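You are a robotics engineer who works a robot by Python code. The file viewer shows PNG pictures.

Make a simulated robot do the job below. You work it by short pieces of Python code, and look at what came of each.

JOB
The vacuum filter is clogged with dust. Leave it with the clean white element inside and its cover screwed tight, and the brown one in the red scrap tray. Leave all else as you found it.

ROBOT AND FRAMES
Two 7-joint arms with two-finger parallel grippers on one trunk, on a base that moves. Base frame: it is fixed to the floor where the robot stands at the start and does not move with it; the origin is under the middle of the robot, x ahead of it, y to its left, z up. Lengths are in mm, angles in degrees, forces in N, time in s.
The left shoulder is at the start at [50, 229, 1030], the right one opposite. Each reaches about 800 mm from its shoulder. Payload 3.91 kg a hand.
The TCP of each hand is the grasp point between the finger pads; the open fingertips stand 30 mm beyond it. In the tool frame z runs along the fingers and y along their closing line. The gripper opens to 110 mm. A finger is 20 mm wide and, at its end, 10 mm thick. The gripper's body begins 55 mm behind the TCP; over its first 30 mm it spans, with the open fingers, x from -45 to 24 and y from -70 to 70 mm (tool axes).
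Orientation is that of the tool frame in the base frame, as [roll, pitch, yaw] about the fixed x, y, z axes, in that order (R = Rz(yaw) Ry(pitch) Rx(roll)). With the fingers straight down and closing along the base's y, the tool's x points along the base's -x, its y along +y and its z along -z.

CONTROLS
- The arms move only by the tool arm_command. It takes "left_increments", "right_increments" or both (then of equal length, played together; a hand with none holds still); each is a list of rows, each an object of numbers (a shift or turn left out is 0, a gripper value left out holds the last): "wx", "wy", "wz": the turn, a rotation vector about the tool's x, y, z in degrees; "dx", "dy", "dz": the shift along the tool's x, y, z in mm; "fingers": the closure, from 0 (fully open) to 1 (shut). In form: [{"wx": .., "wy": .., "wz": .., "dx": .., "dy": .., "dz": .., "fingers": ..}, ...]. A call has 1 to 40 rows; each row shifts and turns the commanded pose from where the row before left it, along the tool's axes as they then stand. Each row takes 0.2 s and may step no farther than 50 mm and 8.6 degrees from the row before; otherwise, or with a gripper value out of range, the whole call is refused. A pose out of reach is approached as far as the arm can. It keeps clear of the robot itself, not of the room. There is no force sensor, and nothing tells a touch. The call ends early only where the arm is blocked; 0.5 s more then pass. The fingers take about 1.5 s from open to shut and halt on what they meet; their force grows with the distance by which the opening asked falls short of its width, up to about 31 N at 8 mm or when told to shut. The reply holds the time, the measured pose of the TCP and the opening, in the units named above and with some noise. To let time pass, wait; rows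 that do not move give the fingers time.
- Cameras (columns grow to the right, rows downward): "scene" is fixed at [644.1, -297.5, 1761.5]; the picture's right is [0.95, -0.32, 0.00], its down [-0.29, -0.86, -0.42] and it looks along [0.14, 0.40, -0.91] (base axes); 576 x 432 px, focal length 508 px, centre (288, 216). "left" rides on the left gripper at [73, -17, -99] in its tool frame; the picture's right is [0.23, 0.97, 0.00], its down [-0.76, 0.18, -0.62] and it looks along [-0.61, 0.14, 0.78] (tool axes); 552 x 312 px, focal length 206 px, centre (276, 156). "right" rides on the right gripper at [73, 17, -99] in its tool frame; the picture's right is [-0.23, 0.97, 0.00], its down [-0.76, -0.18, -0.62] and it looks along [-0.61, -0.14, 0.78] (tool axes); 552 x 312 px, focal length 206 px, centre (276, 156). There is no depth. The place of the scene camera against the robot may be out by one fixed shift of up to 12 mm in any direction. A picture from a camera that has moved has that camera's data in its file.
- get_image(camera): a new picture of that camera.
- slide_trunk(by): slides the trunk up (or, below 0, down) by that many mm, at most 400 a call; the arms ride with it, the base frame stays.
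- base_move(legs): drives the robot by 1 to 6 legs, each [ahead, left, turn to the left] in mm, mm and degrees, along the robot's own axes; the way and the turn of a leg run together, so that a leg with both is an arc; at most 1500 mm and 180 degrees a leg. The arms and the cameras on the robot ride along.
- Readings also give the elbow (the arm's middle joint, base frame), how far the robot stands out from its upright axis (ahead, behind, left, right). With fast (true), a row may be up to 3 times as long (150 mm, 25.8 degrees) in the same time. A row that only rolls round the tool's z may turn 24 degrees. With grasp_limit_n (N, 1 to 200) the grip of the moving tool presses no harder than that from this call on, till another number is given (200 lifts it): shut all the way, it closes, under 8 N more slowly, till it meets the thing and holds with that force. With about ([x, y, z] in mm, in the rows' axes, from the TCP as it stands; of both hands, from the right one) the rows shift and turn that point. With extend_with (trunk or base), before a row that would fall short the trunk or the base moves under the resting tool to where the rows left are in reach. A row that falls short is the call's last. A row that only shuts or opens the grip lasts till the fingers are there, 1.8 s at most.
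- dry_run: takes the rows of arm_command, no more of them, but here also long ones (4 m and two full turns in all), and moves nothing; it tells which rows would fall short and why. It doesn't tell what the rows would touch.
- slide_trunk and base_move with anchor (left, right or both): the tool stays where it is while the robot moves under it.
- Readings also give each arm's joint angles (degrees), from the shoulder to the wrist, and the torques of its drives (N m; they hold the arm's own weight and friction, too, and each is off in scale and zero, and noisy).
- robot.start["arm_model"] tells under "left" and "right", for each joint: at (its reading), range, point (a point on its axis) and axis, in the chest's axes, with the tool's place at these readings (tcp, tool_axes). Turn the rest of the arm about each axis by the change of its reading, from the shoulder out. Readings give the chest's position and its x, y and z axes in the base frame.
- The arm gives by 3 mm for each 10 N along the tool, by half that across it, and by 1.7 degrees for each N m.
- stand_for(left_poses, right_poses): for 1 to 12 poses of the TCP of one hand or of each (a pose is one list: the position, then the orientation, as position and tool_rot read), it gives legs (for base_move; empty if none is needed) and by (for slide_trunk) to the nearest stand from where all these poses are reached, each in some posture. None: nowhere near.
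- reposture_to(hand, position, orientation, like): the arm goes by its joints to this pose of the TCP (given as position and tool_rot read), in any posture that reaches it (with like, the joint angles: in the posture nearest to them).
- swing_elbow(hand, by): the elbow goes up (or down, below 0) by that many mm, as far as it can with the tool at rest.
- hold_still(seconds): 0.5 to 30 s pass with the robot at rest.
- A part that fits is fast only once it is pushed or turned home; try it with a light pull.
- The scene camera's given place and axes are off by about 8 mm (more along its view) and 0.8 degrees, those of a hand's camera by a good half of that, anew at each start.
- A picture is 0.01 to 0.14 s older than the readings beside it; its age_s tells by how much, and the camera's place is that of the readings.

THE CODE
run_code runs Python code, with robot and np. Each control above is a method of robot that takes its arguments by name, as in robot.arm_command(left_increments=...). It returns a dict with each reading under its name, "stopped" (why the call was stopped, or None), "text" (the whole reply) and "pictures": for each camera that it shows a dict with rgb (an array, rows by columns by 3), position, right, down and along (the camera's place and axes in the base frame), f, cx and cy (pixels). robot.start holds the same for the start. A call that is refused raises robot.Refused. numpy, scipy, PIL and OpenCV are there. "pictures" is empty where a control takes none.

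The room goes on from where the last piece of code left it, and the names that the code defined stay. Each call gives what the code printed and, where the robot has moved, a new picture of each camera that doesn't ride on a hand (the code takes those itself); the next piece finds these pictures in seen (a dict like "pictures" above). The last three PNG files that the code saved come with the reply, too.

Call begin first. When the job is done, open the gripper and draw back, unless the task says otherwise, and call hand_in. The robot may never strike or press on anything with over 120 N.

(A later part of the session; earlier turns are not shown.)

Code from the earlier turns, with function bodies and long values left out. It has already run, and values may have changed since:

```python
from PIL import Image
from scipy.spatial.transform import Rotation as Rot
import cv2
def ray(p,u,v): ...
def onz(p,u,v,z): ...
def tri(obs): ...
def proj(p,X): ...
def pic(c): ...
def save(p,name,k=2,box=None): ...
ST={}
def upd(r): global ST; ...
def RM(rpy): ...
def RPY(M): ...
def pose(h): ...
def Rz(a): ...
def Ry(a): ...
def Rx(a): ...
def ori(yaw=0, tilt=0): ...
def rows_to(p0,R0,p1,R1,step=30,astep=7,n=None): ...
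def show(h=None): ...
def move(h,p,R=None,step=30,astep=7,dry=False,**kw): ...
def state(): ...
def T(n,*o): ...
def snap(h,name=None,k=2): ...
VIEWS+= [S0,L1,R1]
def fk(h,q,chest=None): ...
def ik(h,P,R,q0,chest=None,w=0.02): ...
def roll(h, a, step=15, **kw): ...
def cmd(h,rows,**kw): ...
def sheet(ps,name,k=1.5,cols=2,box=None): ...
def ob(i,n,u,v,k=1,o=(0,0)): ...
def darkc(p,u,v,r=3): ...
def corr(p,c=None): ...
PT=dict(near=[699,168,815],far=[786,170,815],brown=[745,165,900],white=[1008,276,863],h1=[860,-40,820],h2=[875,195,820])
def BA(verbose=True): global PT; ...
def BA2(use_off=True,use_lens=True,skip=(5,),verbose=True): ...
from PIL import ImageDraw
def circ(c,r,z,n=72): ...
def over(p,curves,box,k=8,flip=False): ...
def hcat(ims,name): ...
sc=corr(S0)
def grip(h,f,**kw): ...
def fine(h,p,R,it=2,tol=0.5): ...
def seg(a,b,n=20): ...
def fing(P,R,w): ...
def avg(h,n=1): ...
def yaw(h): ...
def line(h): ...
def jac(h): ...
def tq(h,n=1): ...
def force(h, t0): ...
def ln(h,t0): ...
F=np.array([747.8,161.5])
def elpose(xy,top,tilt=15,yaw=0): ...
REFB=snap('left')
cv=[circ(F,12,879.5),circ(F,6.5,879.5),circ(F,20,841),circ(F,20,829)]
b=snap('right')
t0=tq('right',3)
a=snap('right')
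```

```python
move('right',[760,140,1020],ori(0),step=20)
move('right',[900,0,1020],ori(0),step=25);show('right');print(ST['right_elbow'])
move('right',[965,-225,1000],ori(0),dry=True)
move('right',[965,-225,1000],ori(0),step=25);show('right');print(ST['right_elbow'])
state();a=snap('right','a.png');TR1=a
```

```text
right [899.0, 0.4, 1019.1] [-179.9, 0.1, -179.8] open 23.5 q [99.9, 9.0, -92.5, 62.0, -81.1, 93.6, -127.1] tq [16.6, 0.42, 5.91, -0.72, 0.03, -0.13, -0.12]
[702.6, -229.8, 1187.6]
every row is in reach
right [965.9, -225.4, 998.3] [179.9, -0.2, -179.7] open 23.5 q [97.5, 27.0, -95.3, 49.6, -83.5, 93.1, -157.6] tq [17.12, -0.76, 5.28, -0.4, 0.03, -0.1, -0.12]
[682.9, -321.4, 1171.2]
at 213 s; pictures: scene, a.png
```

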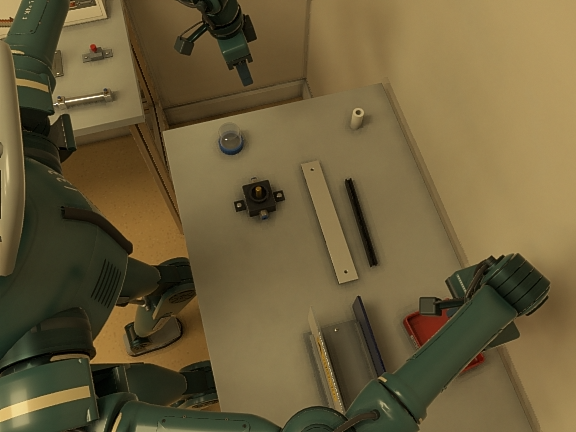

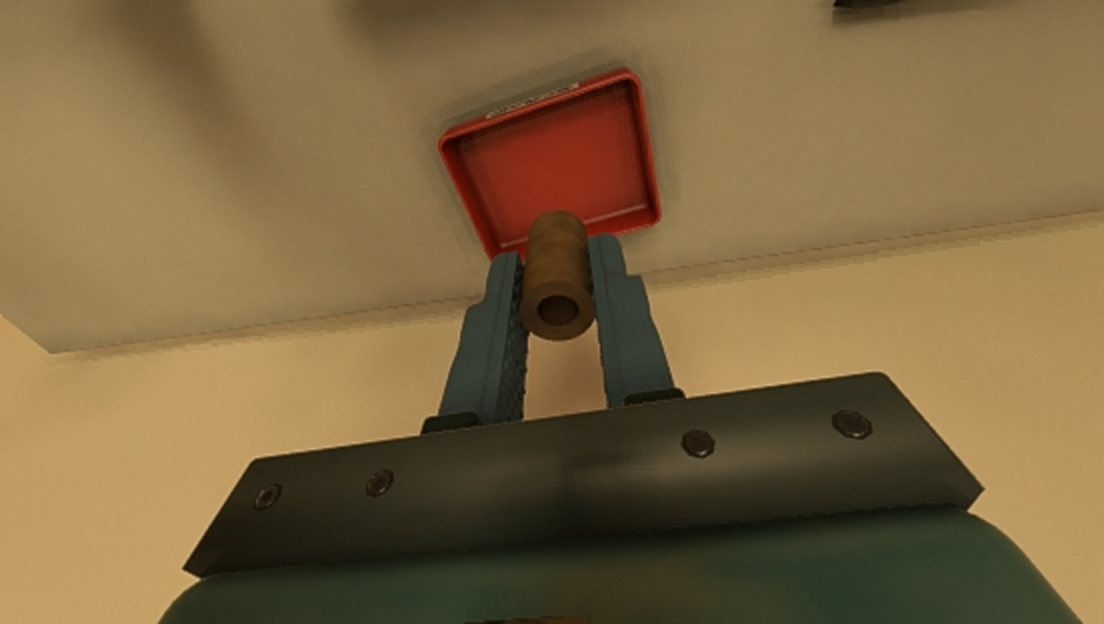

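```python
q=corr(TR1)
cs=[T('c',(sc,404,320),(q,636/2,70/2)),T('c',(sc,448,299),(q,661/2,221/2)),T('c',(sc,437,382),(q,440/2,139/2))]
ctr=(cs[1]+cs[2])/2;print(ctr)
move('right',[974,ctr[1],868],ori(0),dry=True)
move('right',[974,ctr[1],920],ori(0),step=15);show('right');print(ST['right_elbow'])
state();a=snap('right','a.png')
```

```text
c [ 934.4 -169.   808.4] [0.4 0.4]
c [1013.2 -167.2  857. ] [1.1 1.1]
c [ 939.6 -293.2  831.9] [1.7 1.7]
[ 976.39261821 -230.20916141  844.47448364]
every row is in reach
right [973.5, -230.3, 920.7] [-179.9, 0.1, 179.7] open 23.5 q [90.0, 26.0, -96.4, 46.8, -85.8, 85.2, -159.0] tq [16.76, -1.1, 5.36, -0.73, 0.08, -0.11, -0.2]
[683.4, -317.0, 1132.3]
at 215 s; pictures: scene, a.png
```

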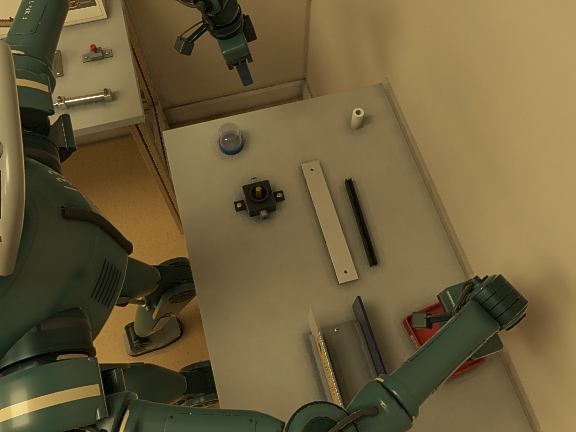

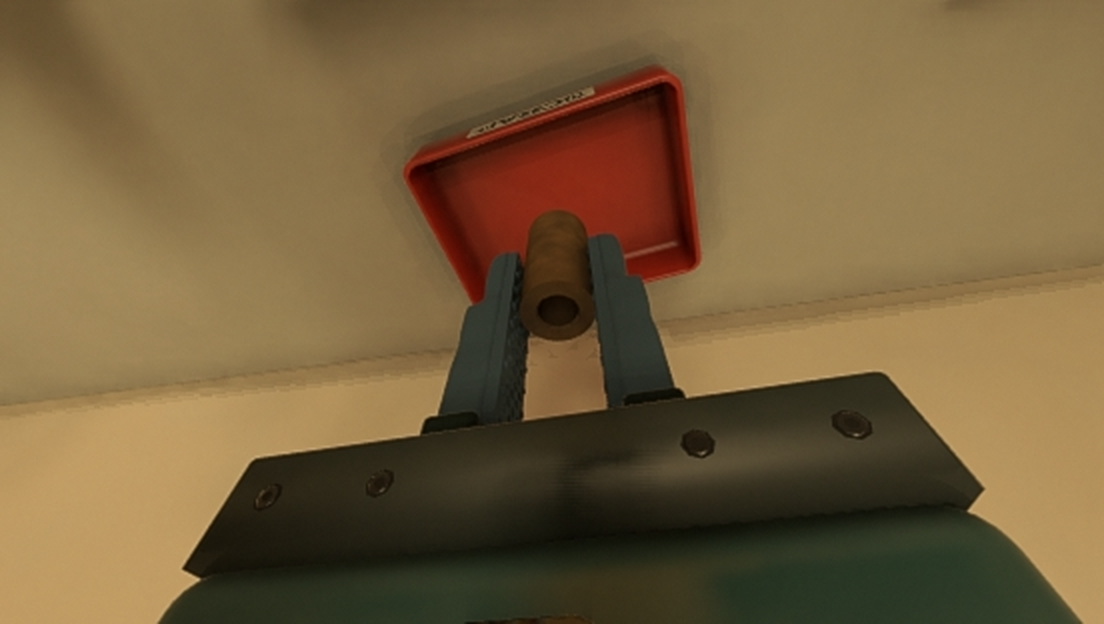

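```python
move('right',[974,-230,865],ori(0),step=10);cmd('right',[dict(dz=1.5)]);t0=tq('right',3)
for i in range(12):
    cmd('right',[dict(dz=1.5)]);ln('right',t0)
    if force('right',t0)[2]>3: break
a=snap('right','a.png')
```

```text
[975.1, -229.4, 861.6] [180.0, 0.0, 179.7] op 23.5 F [-0.3 -0.1  0.2] t7 -0.15
[975.2, -228.8, 860.6] [180.0, 0.1, 179.7] op 23.5 F [-0.3  0.   0.4] t7 -0.15
[975.5, -230.4, 859.1] [180.0, 0.1, 179.7] op 23.5 F [-0.3  0.   0.2] t7 -0.16
[975.9, -229.5, 857.4] [179.9, -0.4, 179.7] op 23.5 F [0.1 0.  0.2] t7 -0.12
[974.1, -229.6, 855.9] [179.9, -0.4, 179.8] op 23.5 F [-0.2 -0.   0.6] t7 -0.17
[974.7, -228.2, 854.9] [179.9, -0.4, 179.8] op 23.5 F [-0.   0.2 -0. ] t7 -0.14
[974.8, -228.2, 854.9] [179.9, -0.4, 179.8] op 23.5 F [-0.9 -0.1  2.9] t7 -0.2
[974.7, -228.3, 854.9] [179.8, -0.3, 179.8] op 23.5 F [-0.8  0.7  6.1] t7 -0.21
at 222 s; pictures: scene, a.png
```

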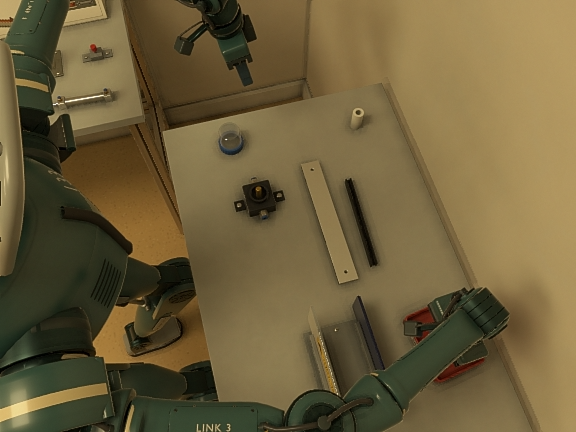

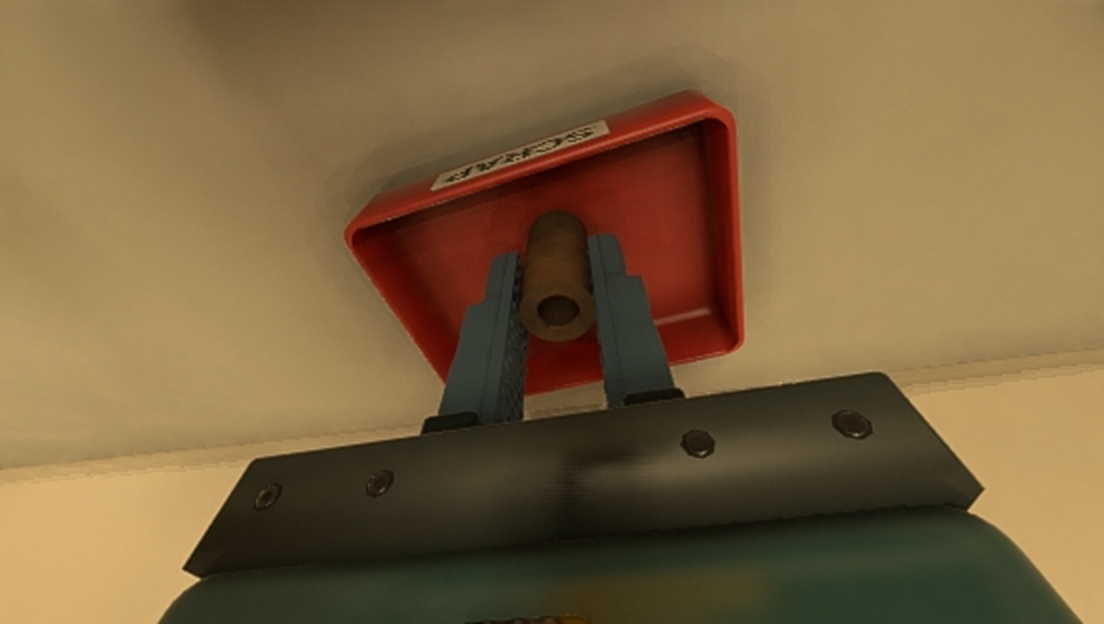

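```python
cmd('right',[dict(dz=-2)]);grip('right',0.55);line('right')
cmd('right',[dict(dz=-15)]*5);a=snap('right')
move('right',[950,-220,1030],ori(0),step=20);move('right',[740,-100,1060],ori(0),step=25);line('right')
W=PT['white'][:2].copy()
P,R=elpose(W,850.5);print(P)
move('left',P+[-40,0,90],R,dry=True)
move('left',P+[-40,0,90],R,step=20);show('left');state();b=snap('left')
cw=[circ(W,12,850.5),circ(W,6.3,850.5),circ(W,12,801)]
save(a,'a.png');hcat([over(b,cw,(196,40,356,220),5,True)],'b.png')
```

```text
[975.3, -230.4, 854.1] [-180.0, -0.4] yaw -0.2 q7 -161.8 op 49.6 tq [17.24, -0.48, 4.9, -0.55, 0.12, 0.0, -0.16]
[743.8, -101.5, 1059.7] [-179.9, 0.2] yaw 0.4 q7 -106.9 op 49.6 tq [11.29, -1.21, 6.93, -1.77, 0.2, 0.03, -0.2]
[1009.52433502  277.06856398  851.95481322]
every row is in reach
left [967.7, 277.8, 943.5] [180.0, 14.9, -179.9] open 49.2 q [84.1, 36.2, -80.2, 70.3, -105.0, 81.8, -146.2] tq [14.11, 0.95, 5.55, 0.7, -0.21, -0.31, 0.06]
at 233 s; pictures: scene, a.png, b.png
```

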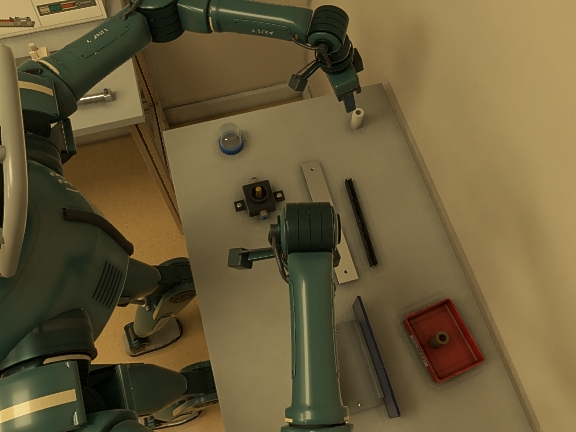

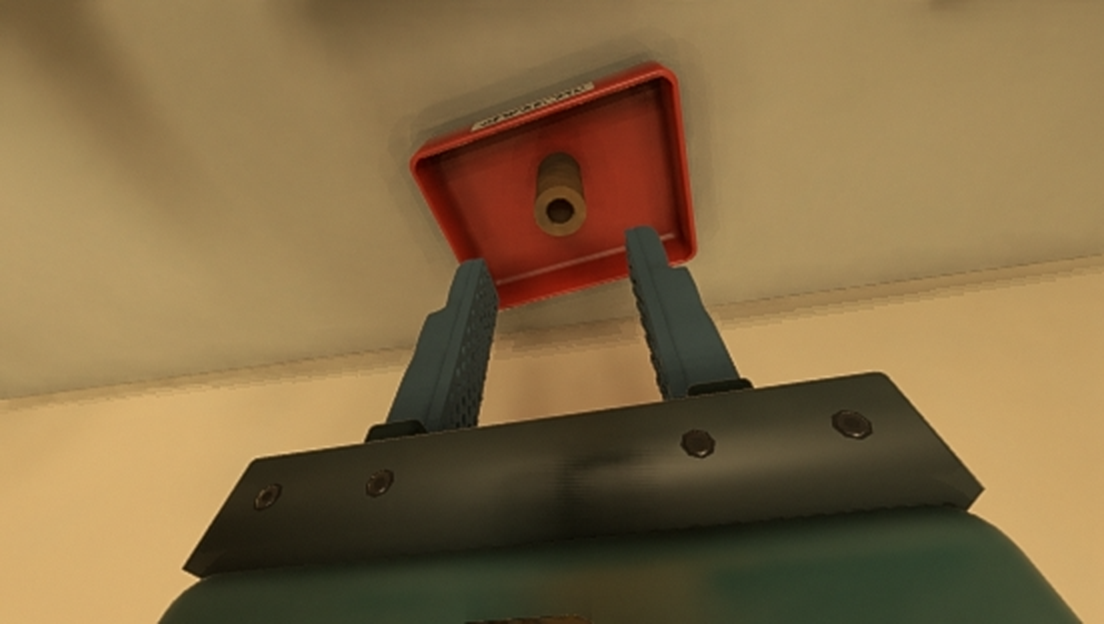

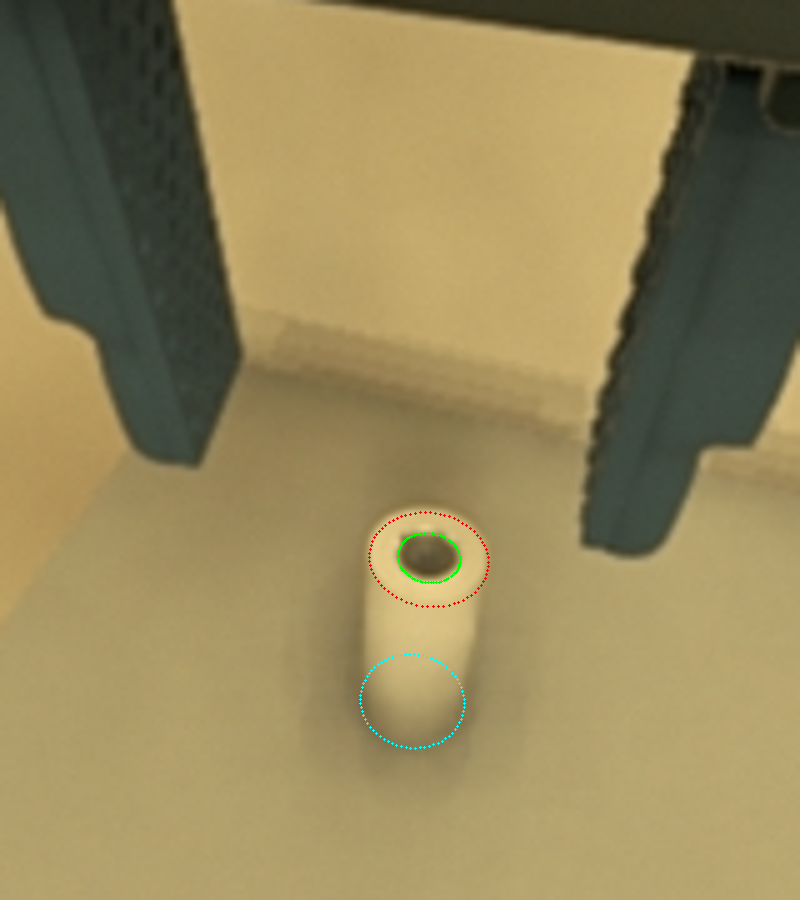

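```python
W=W+[1.2,0.2]
P,R=elpose(W,850.7)
move('left',P+[-8,0,40],R,step=15);state();a=snap('left')
move('left',P,R,step=10);show('left');state();b=snap('left')
cw=[circ(W,12,850.7),circ(W,6.3,850.7),circ(W,12,800.7)]
hcat([over(a,cw,(196,60,356,220),5,True),over(b,cw+fing(*b['tool'],ST['left_opening']/2),(196,60,356,220),5,True)],'b.png')
```

```text
left [1010.5, 274.9, 852.0] [-179.9, 15.1, -180.0] open 49.2 q [77.2, 25.4, -81.9, 48.5, -106.4, 70.4, -155.8] tq [15.07, 1.25, 4.53, 1.01, -0.15, -0.2, 0.06]
at 236 s; pictures: scene, b.png
```

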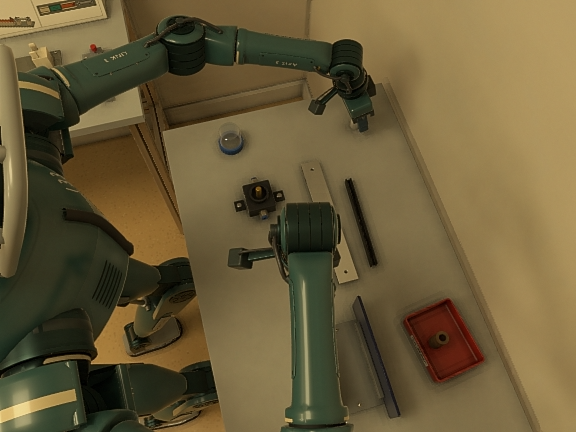

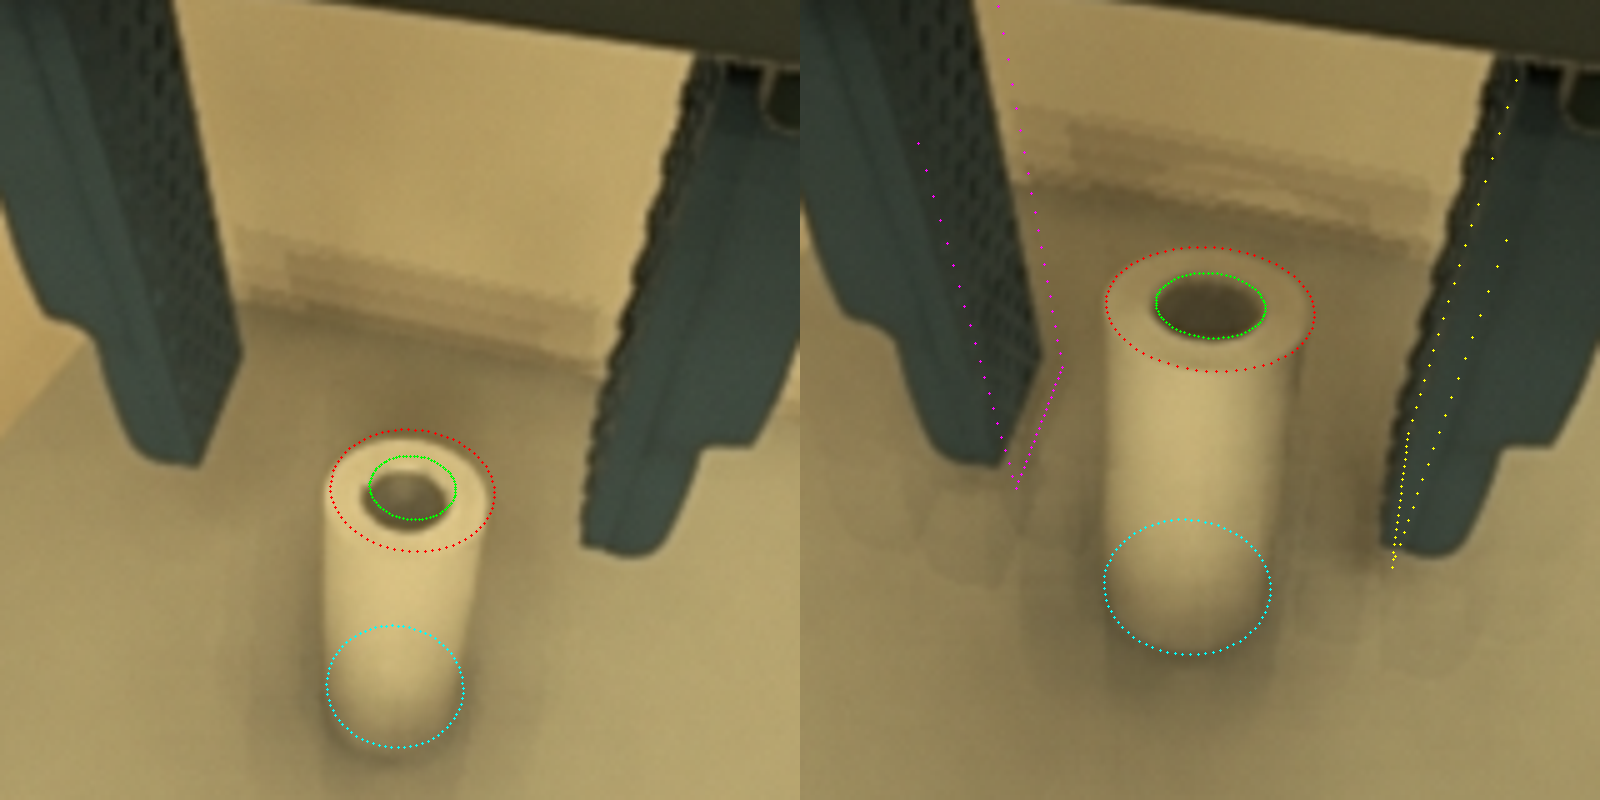

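```python
MOUNT={}
for h in('left','right'):
    L=[];Rs=[]
    for p in VIEWS:
        if p['cam']==h and p.get('tool') is not None:
            P_,R_=p['tool'];L.append(R_.T@(p['position']-P_));Rs.append(R_.T@np.array([p['right'],p['down'],p['along']]).T)
    L=np.array(L);print(h,len(L),L.mean(0).round(2),np.median(L,0).round(2),L.std(0).round(2))
    M=Rot.from_matrix(np.array(Rs)).mean().as_matrix();print(M.round(4))
    MOUNT[h]=(np.median(L,0),M)
def intool(p):
    t,M=MOUNT[p['cam']];q=dict(p);q['position']=t;q['right'],q['down'],q['along']=M.T;return q
def toolpose(p):
    t,M=MOUNT[p['cam']];Mc=np.array([p['right'],p['down'],p['along']]).T;R=Mc@M.T;return p['position']-R@t,R
print(toolpose(b)[0],b['tool'][0])
for i in range(4):
    p=pic('left');p['cam']='left';print(toolpose(p)[0].round(2));state();print(ST['left_position'])
hcat([over(intool(b),fing(np.zeros(3),np.eye(3),ST['left_opening']/2),(196,60,356,220),5,True)],'b.png')
```

```text
left 35 [ 73.12 -16.73 -98.25] [ 73.4  -16.66 -98.34] [0.91 0.89 0.74]
[[ 2.270e-01 -7.617e-01 -6.069e-01]
 [ 9.739e-01  1.772e-01  1.419e-01]
 [-5.000e-04 -6.232e-01  7.820e-01]]
right 14 [ 73.22  16.88 -98.22] [ 73.21  16.8  -98.23] [0.77 0.85 0.73]
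[[-2.274e-01 -7.612e-01 -6.073e-01]
 [ 9.738e-01 -1.780e-01 -1.416e-01]
 [-3.000e-04 -6.236e-01  7.817e-01]]
[1012.41773456  277.26172966  851.61258184] [1010.2  275.3  852. ]
[1012.42  277.26  851.61]
[1010.2, 275.4, 852.2]
[1012.43  277.39  851.72]
[1010.3, 275.4, 852.2]
[1012.53  277.39  851.74]
[1010.3, 275.3, 852.2]
[1012.43  277.37  851.74]
[1010.3, 275.3, 852.2]
at 239 s; pictures: scene, b.png
```

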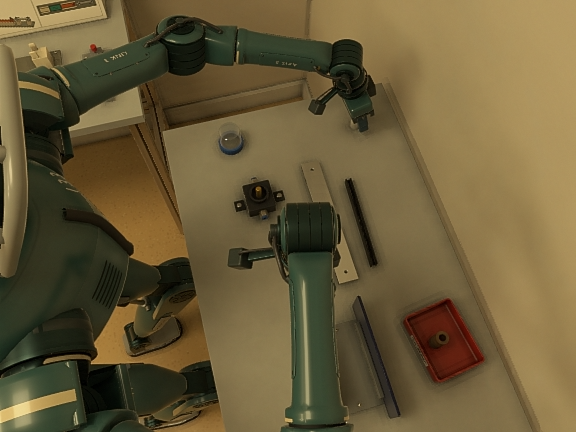

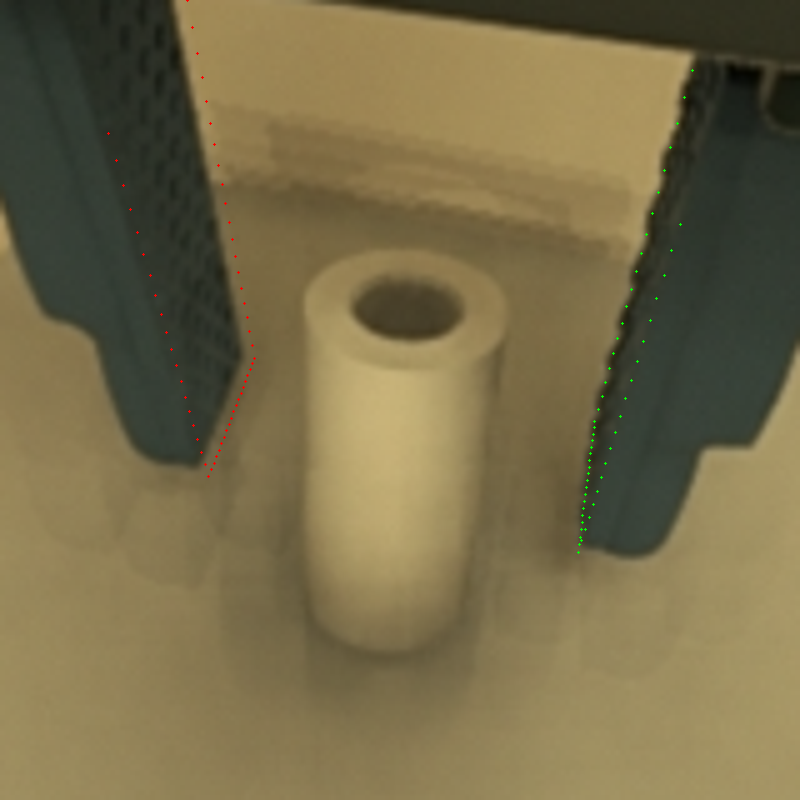

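```python
WB=snap('left')
grip('left',1.0,grasp_limit_n=18);line('left');WG=snap('left');RG=pose('left')[1]
move('left',pose('left')[0]+[0,0,30],step=8);move('left',[960,260,950],ori(0,15),step=20);line('left');WL=snap('left')
hcat([over(intool(x),[],(216,80,336,210),5,True) for x in (WB,WG,WL)],'b.png')
```

```text
[1010.3, 275.3, 852.3] [-179.9, 15.1] yaw 0.1 q7 -155.7 op 23.4 tq [15.47, 0.79, 4.64, 1.0, -0.12, -0.25, 0.01]
[960.1, 260.8, 947.2] [-179.9, 15.1] yaw 0.1 q7 -142.7 op 23.3 tq [14.68, 0.35, 6.51, 0.87, -0.05, -0.13, 0.02]
at 243 s; pictures: scene, b.png
```

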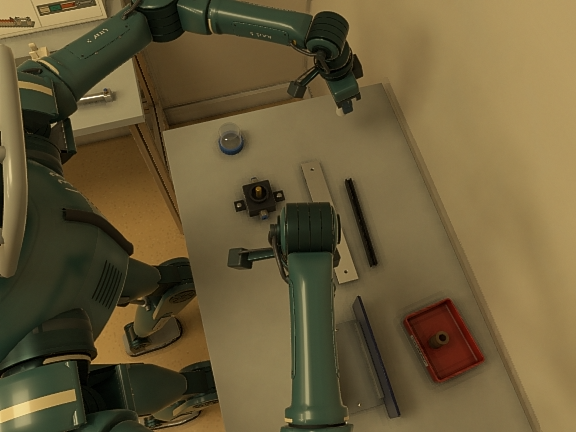

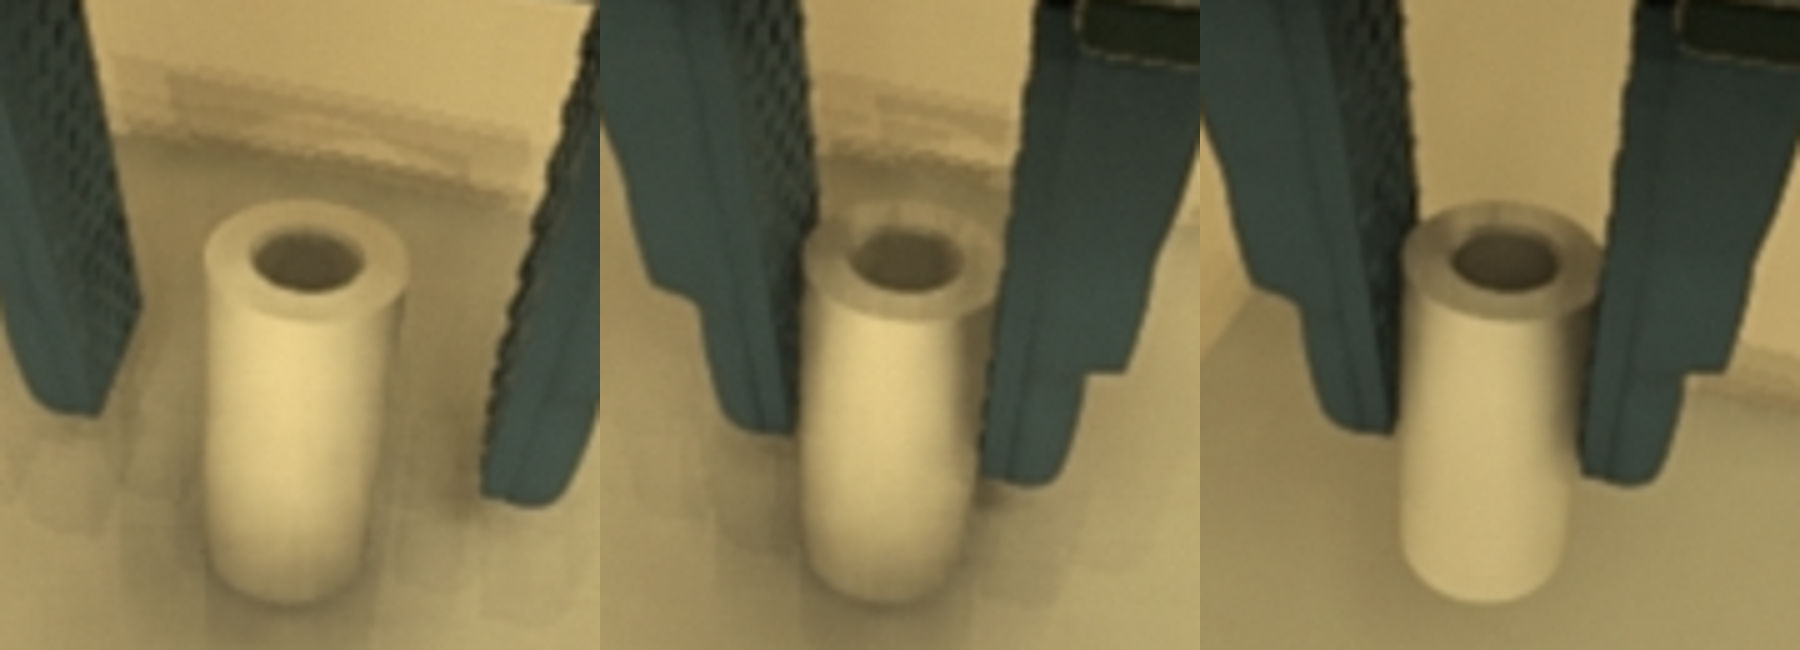

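```python
P,R=elpose(F,879.5)
move('left',P+[0,0,60],R,step=20);line('left');state();a=snap('left')
cs_=[circ(F,5.5,859),circ(F,20,841),circ(F,15.5,841)]
hcat([over(a,cs_,(206,40,346,200),6,True)],'b.png')
q,e=ik('right',np.array([680,45,875.]),ori(60,50),ST['right_joint angles']);print(q.round(),e,fk('right',q)[2][3].round())
move('right',[680,20,1000],ori(40,20),dry=True)
```

```text
[742.6, 160.8, 945.1] [179.9, 14.9] yaw -0.3 q7 -98.6 op 23.3 tq [9.69, 0.68, 5.8, 0.62, -0.18, -0.05, 0.03]
[  69.   39. -101.  134. -158.   49. -125.] 0.028931046112800115 [ 634. -378. 1035.]
every row is in reach
at 246 s; pictures: scene, b.png
```

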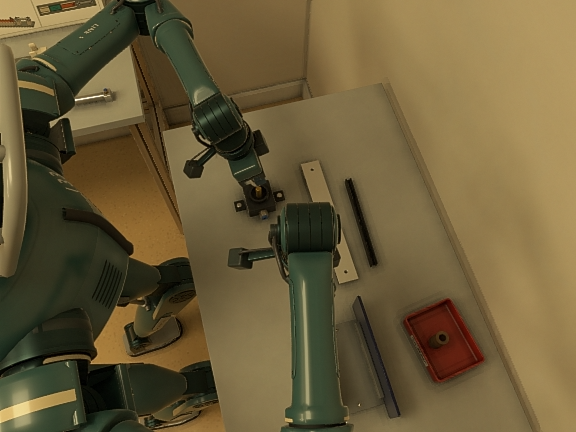

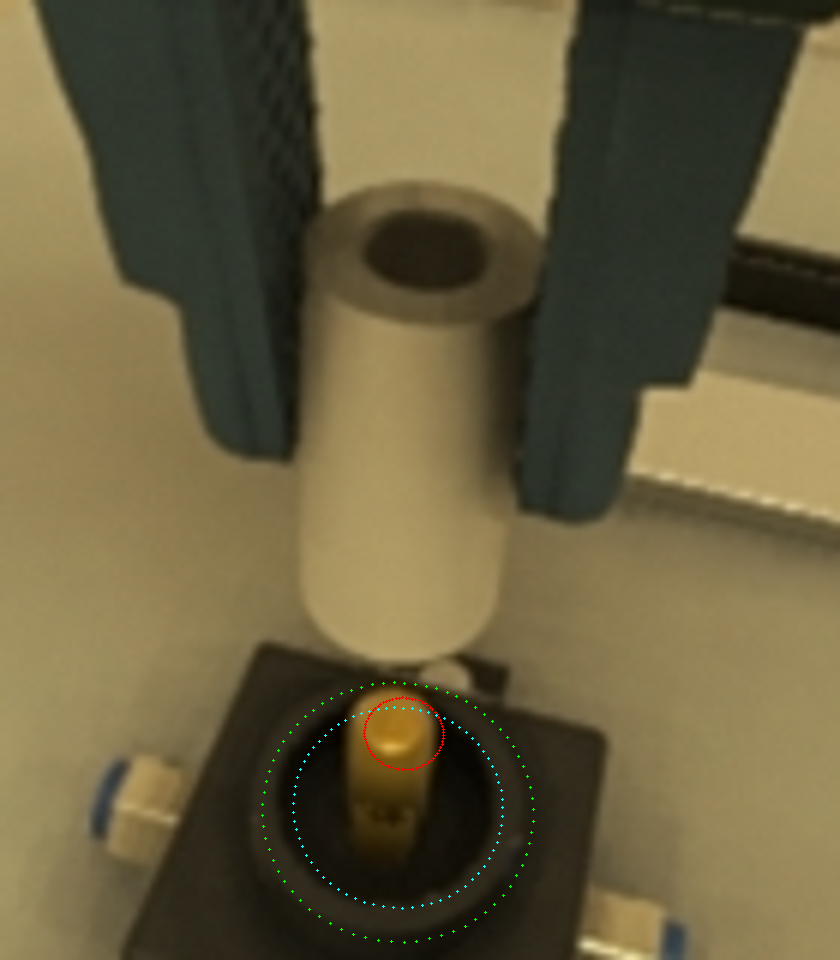

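```python
move('right',[680,10,1000],ori(40,20),step=25);show('right');print(ST['right_elbow'])
move('right',[690,55,900],ori(60,42),dry=True)
move('right',[690,55,900],ori(60,42),step=15,astep=4);show('right');print(ST['right_elbow'])
state();b=snap('right','a.png')
```

```text
right [677.6, 10.7, 1002.0] [179.6, 20.1, -140.5] open 49.6 q [102.3, 28.4, -89.7, 131.2, -95.9, 78.4, -114.6] tq [10.17, -0.21, 6.19, -1.22, -0.17, -0.25, -0.19]
[675.8, -330.0, 1189.4]
every row is in reach
right [690.3, 55.4, 897.6] [179.7, 41.8, -120.3] open 49.6 q [81.9, 32.4, -102.5, 132.1, -139.9, 53.6, -124.9] tq [10.56, -0.78, 6.64, 1.57, -0.25, -0.3, -0.1]
[668.6, -345.7, 1086.8]
at 251 s; pictures: scene, a.png
```

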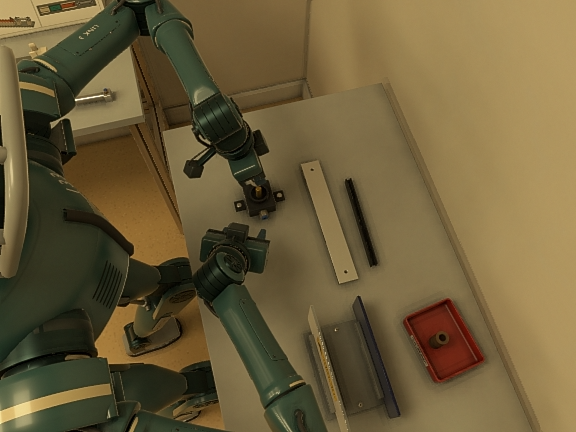

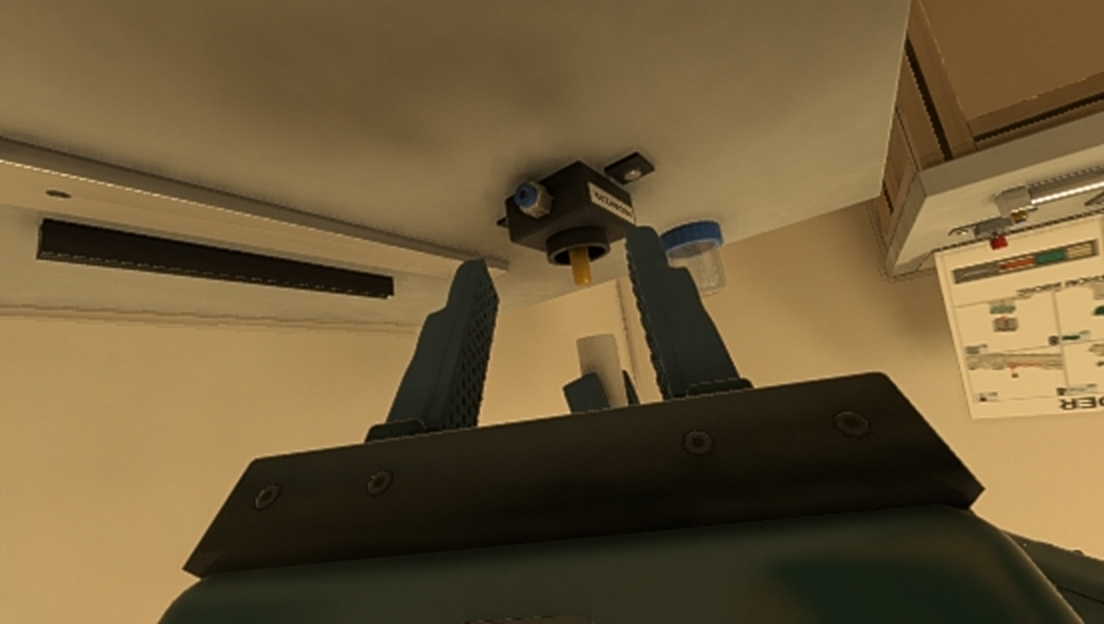

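```python
grip('right',0.2)
def wmove(h,d,n=1):
    R=pose(h)[1];v=R.T@np.array(d,float)/n
    return cmd(h,[dict(dx=float(v[0]),dy=float(v[1]),dz=float(v[2]))]*n)
wmove('left',[0,0,-17],3);line('left');state()
a=snap('left');b=snap('right')
def rect(p,c,half,k=12,up=(0,0,1)):
    # image resampled on the upright plane through c that faces the camera
    q=corr(p);d=np.array(c,float)-q['position'];d[2]=0;d/=np.linalg.norm(d);r=np.cross(d,up)
    xs=np.arange(-half[0],half[0],1/k);zs=np.arange(half[1],-half[1],-1/k)
    X=np.array(c)[None,None]+xs[None,:,None]*r+zs[:,None,None]*np.array(up,float)
    D=X-q['position'];z=D@q['along'];u=q['cx']+q['f']*(D@q['right'])/z-.5;v=q['cy']+q['f']*(D@q['down'])/z-.5
    im=cv2.remap(p['rgb'],u.astype(np.float32),v.astype(np.float32),cv2.INTER_CUBIC)
    return im,r,xs,zs
def rectshow(ps,c,half,name,k=10,marks=(0,)):
    ims=[]
    for p in ps:
        im,r,xs,zs=rect(p,c,half,k);print('right dir',r.round(2))
        im=Image.fromarray(np.clip(255*(im/255.)**0.75,0,255).astype(np.uint8));d=ImageDraw.Draw(im)
        for m in marks:
            x=(m+half[0])*k
            for y in range(0,im.height,10): d.line([x,y,x,y+2],fill='red')
        for z in range(int(c[2]-half[1])//10*10+10,int(c[2]+half[1]),10):
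            y=(c[2]+half[1]-z)*k;d.line([0,y,15,y],fill='cyan');d.text((18,y-5),str(z),fill='cyan')
        ims.append(im)
    hcat(ims,name)
rectshow([a,b],[F[0],F[1],870],(32,50),'b.png',marks=(-12,0,12))
```

```text
[744.1, 160.3, 927.3] [179.8, 14.7] yaw -0.4 q7 -98.6 op 23.3 tq [9.84, 1.07, 5.7, 0.47, -0.3, -0.06, 0.0]
right dir [ 0.16 -0.99  0.  ]
right dir [ 0.84 -0.55  0.  ]
at 253 s; pictures: scene, b.png
```

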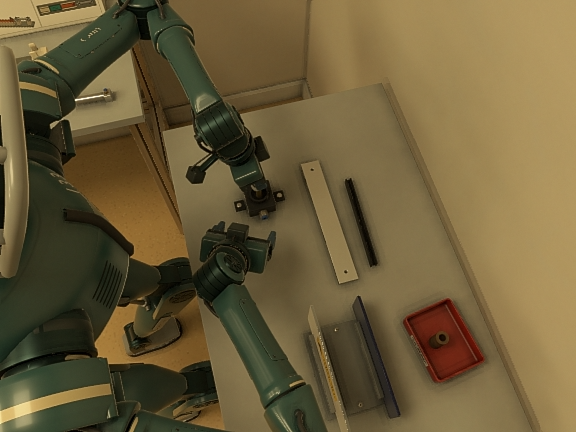

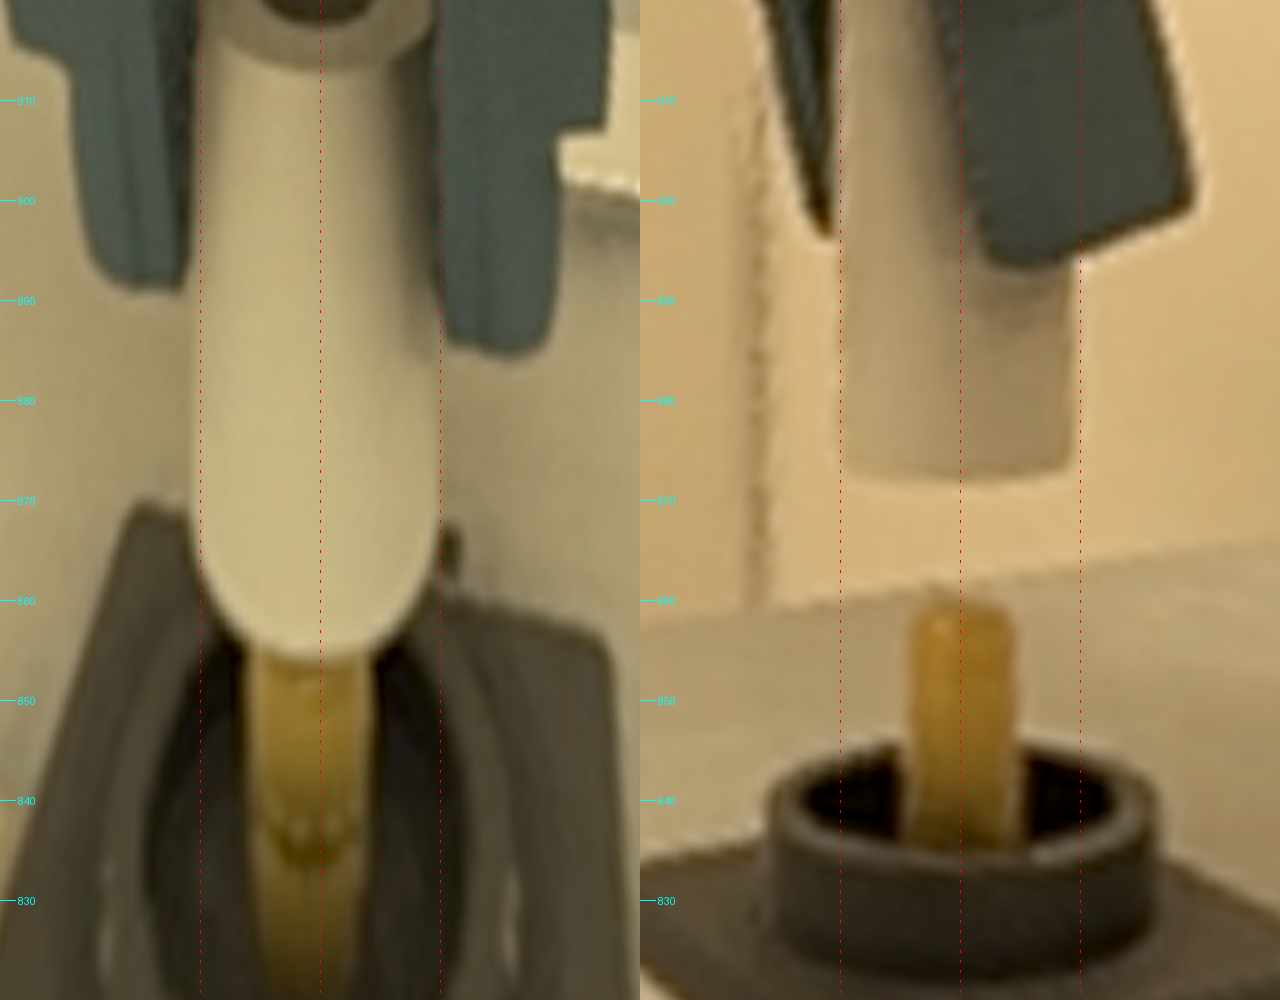

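```python
wmove('left',[1.3,0.7,-9],3);line('left');state()
a=snap('left');b=snap('right')
rectshow([a,b],[F[0],F[1],860],(32,40),'b.png',marks=(-12,0,12))
```

```text
[745.2, 160.5, 918.3] [179.8, 14.8] yaw -0.3 q7 -98.7 op 23.3 tq [9.92, 0.74, 5.86, 0.5, -0.2, -0.1, 0.02]
right dir [ 0.16 -0.99  0.  ]
right dir [ 0.84 -0.55  0.  ]
at 255 s; pictures: scene, b.png
```

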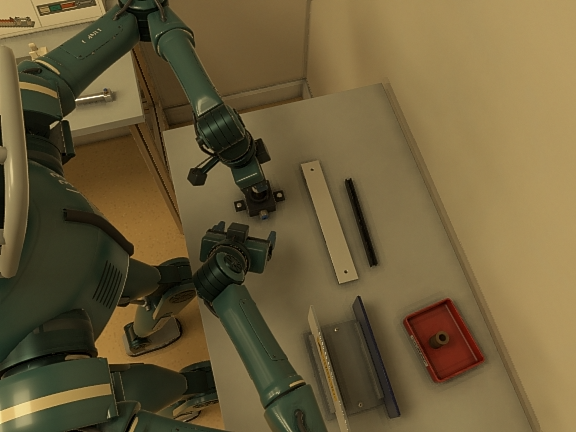

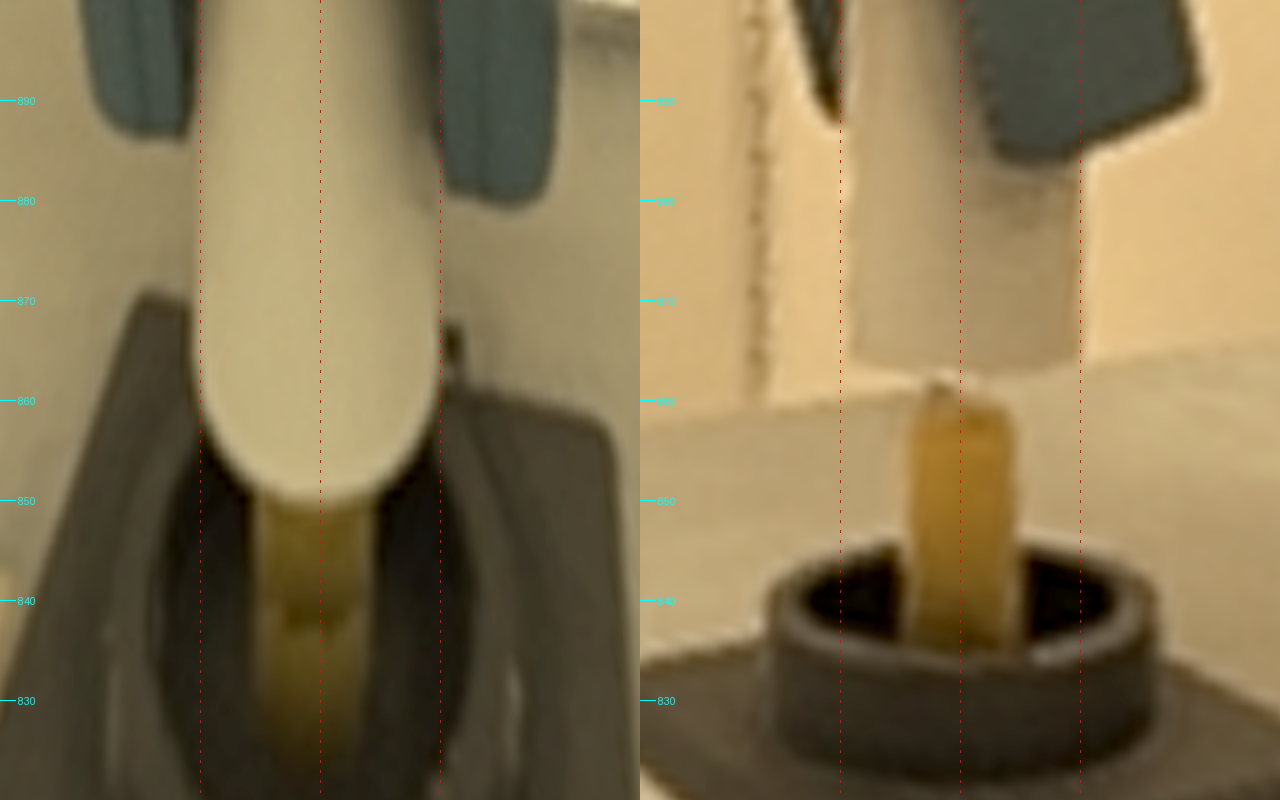

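```python
wmove('left',[0,0,-1]);t0=tq('left',3);tot=1
for i in range(24):
    d=1.5 if (tot<10 or tot>29) else 3
    wmove('left',[0,0,-d]);tot+=d;print(tot,end=' ');ln('left',t0)
    if force('left',t0)[2]>6: break
a=snap('left');b=snap('right')
rectshow([a,b],[F[0],F[1],860],(32,40),'b.png',marks=(-12,0,12))
```

```text
2.5 [744.6, 160.2, 914.2] [179.8, 14.7, 179.6] op 23.3 F [-0.   0.   0.3] t7 0.02
4.0 [745.4, 161.0, 914.5] [179.8, 14.7, 179.6] op 23.3 F [-0.3  0.3  0.3] t7 0.04
5.5 [744.3, 162.2, 913.7] [179.8, 14.7, 179.6] op 23.3 F [ 0.1 -0.2  0.1] t7 0.04
7.0 [745.1, 160.5, 911.3] [179.8, 14.7, 179.6] op 23.3 F [ 0.6 -0.3 -1.2] t7 0.04
8.5 [744.4, 160.8, 910.1] [179.8, 14.7, 179.6] op 23.3 F [-0.4  0.1  0.1] t7 0.04
10.0 [746.1, 161.5, 906.9] [179.8, 14.7, 179.6] op 23.3 F [ 0.1  0.1 -0.1] t7 0.0
13.0 [744.8, 162.0, 904.3] [179.8, 14.7, 179.6] op 23.3 F [-0.1  0.3 -0.1] t7 0.05
16.0 [743.2, 160.5, 901.9] [179.8, 14.7, 179.6] op 23.3 F [-0.3  0.3  1.1] t7 0.04
19.0 [744.2, 162.1, 899.2] [179.8, 14.7, 179.6] op 23.3 F [0.2 0.1 0. ] t7 0.02
22.0 [744.1, 160.7, 895.2] [179.7, 14.7, 179.7] op 23.3 F [ 0.8  1.6 -0.5] t7 0.11
25.0 [744.8, 160.7, 891.5] [179.8, 14.8, 179.5] op 23.3 F [ 0.9  1.2 -0.3] t7 -0.02
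28.0 [744.3, 161.0, 889.2] [179.7, 14.8, 179.6] op 23.3 F [1.  2.1 0.8] t7 0.12
31.0 [745.0, 160.1, 886.0] [179.8, 14.8, 179.6] op 23.3 F [ 0.5  1.  -0.3] t7 0.11
32.5 [744.8, 161.3, 884.5] [179.8, 14.8, 179.6] op 23.3 F [-0.1  0.6  0.4] t7 0.05
34.0 [743.9, 161.1, 883.1] [179.8, 14.8, 179.6] op 23.3 F [ 0.3  0.2 -0.2] t7 0.08
35.5 [744.8, 161.0, 880.8] [179.8, 14.8, 179.6] op 23.3 F [ 0.6  0.3 -0.3] t7 0.01
37.0 [744.8, 160.9, 880.8] [179.9, 14.8, 179.6] op 23.3 F [-0.7  1.   3.7] t7 0.03
38.5 [744.7, 160.9, 880.7] [180.0, 14.9, 179.6] op 23.3 F [-0.8  1.8  7.3] t7 0.03
right dir [ 0.17 -0.99  0.  ]
right dir [ 0.84 -0.55  0.  ]
at 265 s; pictures: scene, b.png
```

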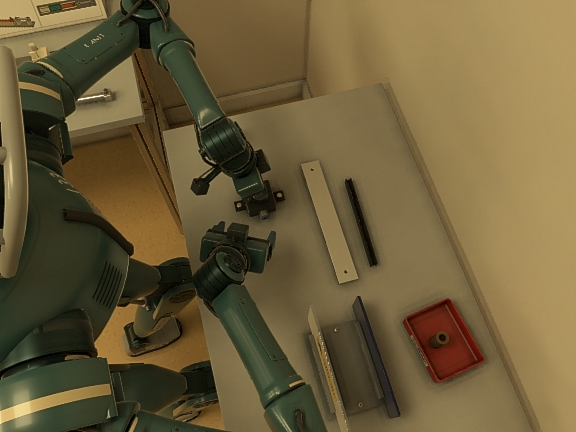

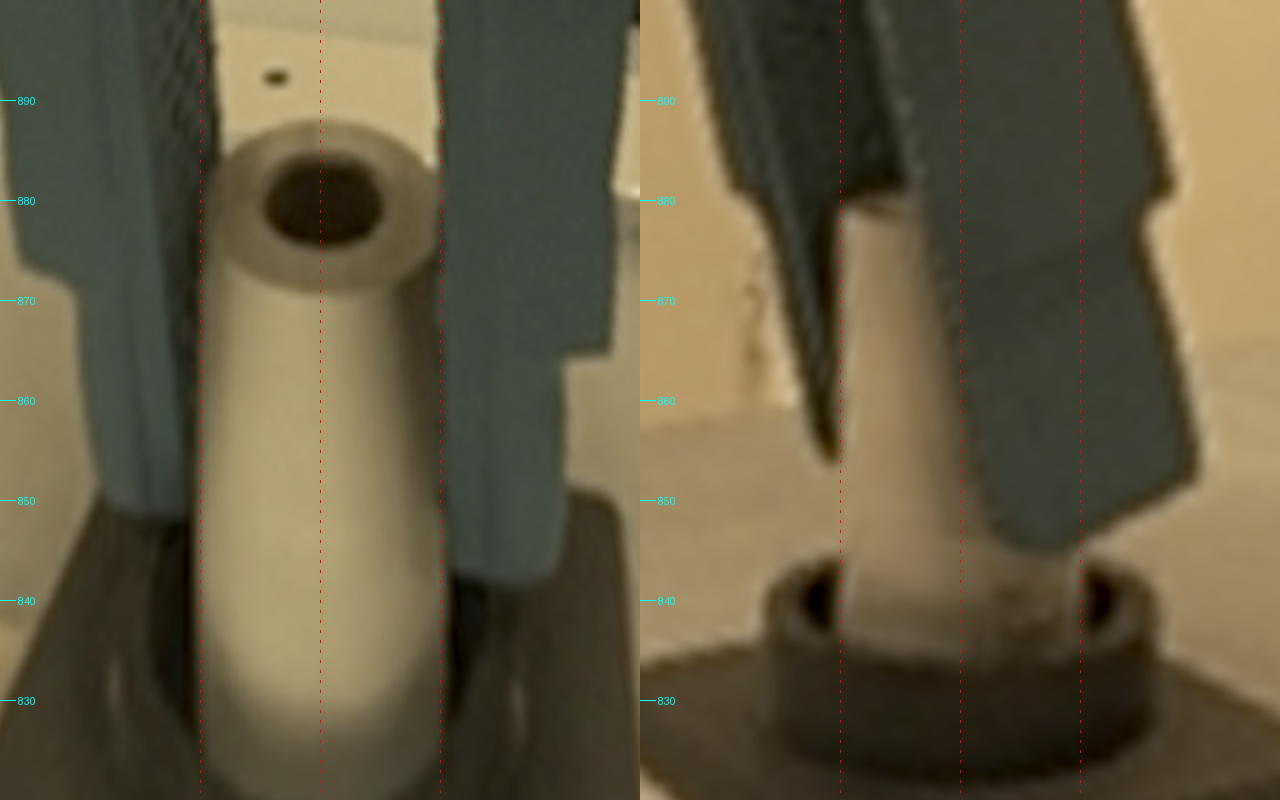

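```python
wmove('left',[0,0,2.2]);grip('left',0.55);state();a=snap('left');b=snap('right')
rectshow([a,REFB,b],[F[0],F[1],860],(28,40),'b.png',marks=(-12,0,12))
wmove('left',[0,0,90],6)
grip('left',0.25,grasp_limit_n=200)
move('left',[730,317,970],ori(0),step=20);roll('left',160);line('left')
move('left',[730.2,317.5,880],ori(160),step=15);line('left');state();c=snap('left')
cc=[circ([730.2,317.5],27,801),circ([730.2,317.5],27,819),circ([730.2,317.5],22,858)]
hcat([over(c,cc,(176,30,376,220),5,True)],'a.png')
```

```text
right dir [ 0.17 -0.99  0.  ]
right dir [ 0.16 -0.99  0.  ]
right dir [ 0.84 -0.55  0.  ]
[728.3, 316.4, 969.0] [179.8, -0.1] yaw 160.2 q7 32.3 op 82.0 tq [8.2, 0.47, 5.71, -0.6, -0.01, 0.1, -0.02]
[729.3, 315.7, 879.5] [-179.8, 0.1] yaw 159.8 q7 31.5 op 82.0 tq [8.15, 2.99, 5.56, 0.34, -0.16, -0.1, 0.01]
at 276 s; pictures: scene, b.png, a.png
```

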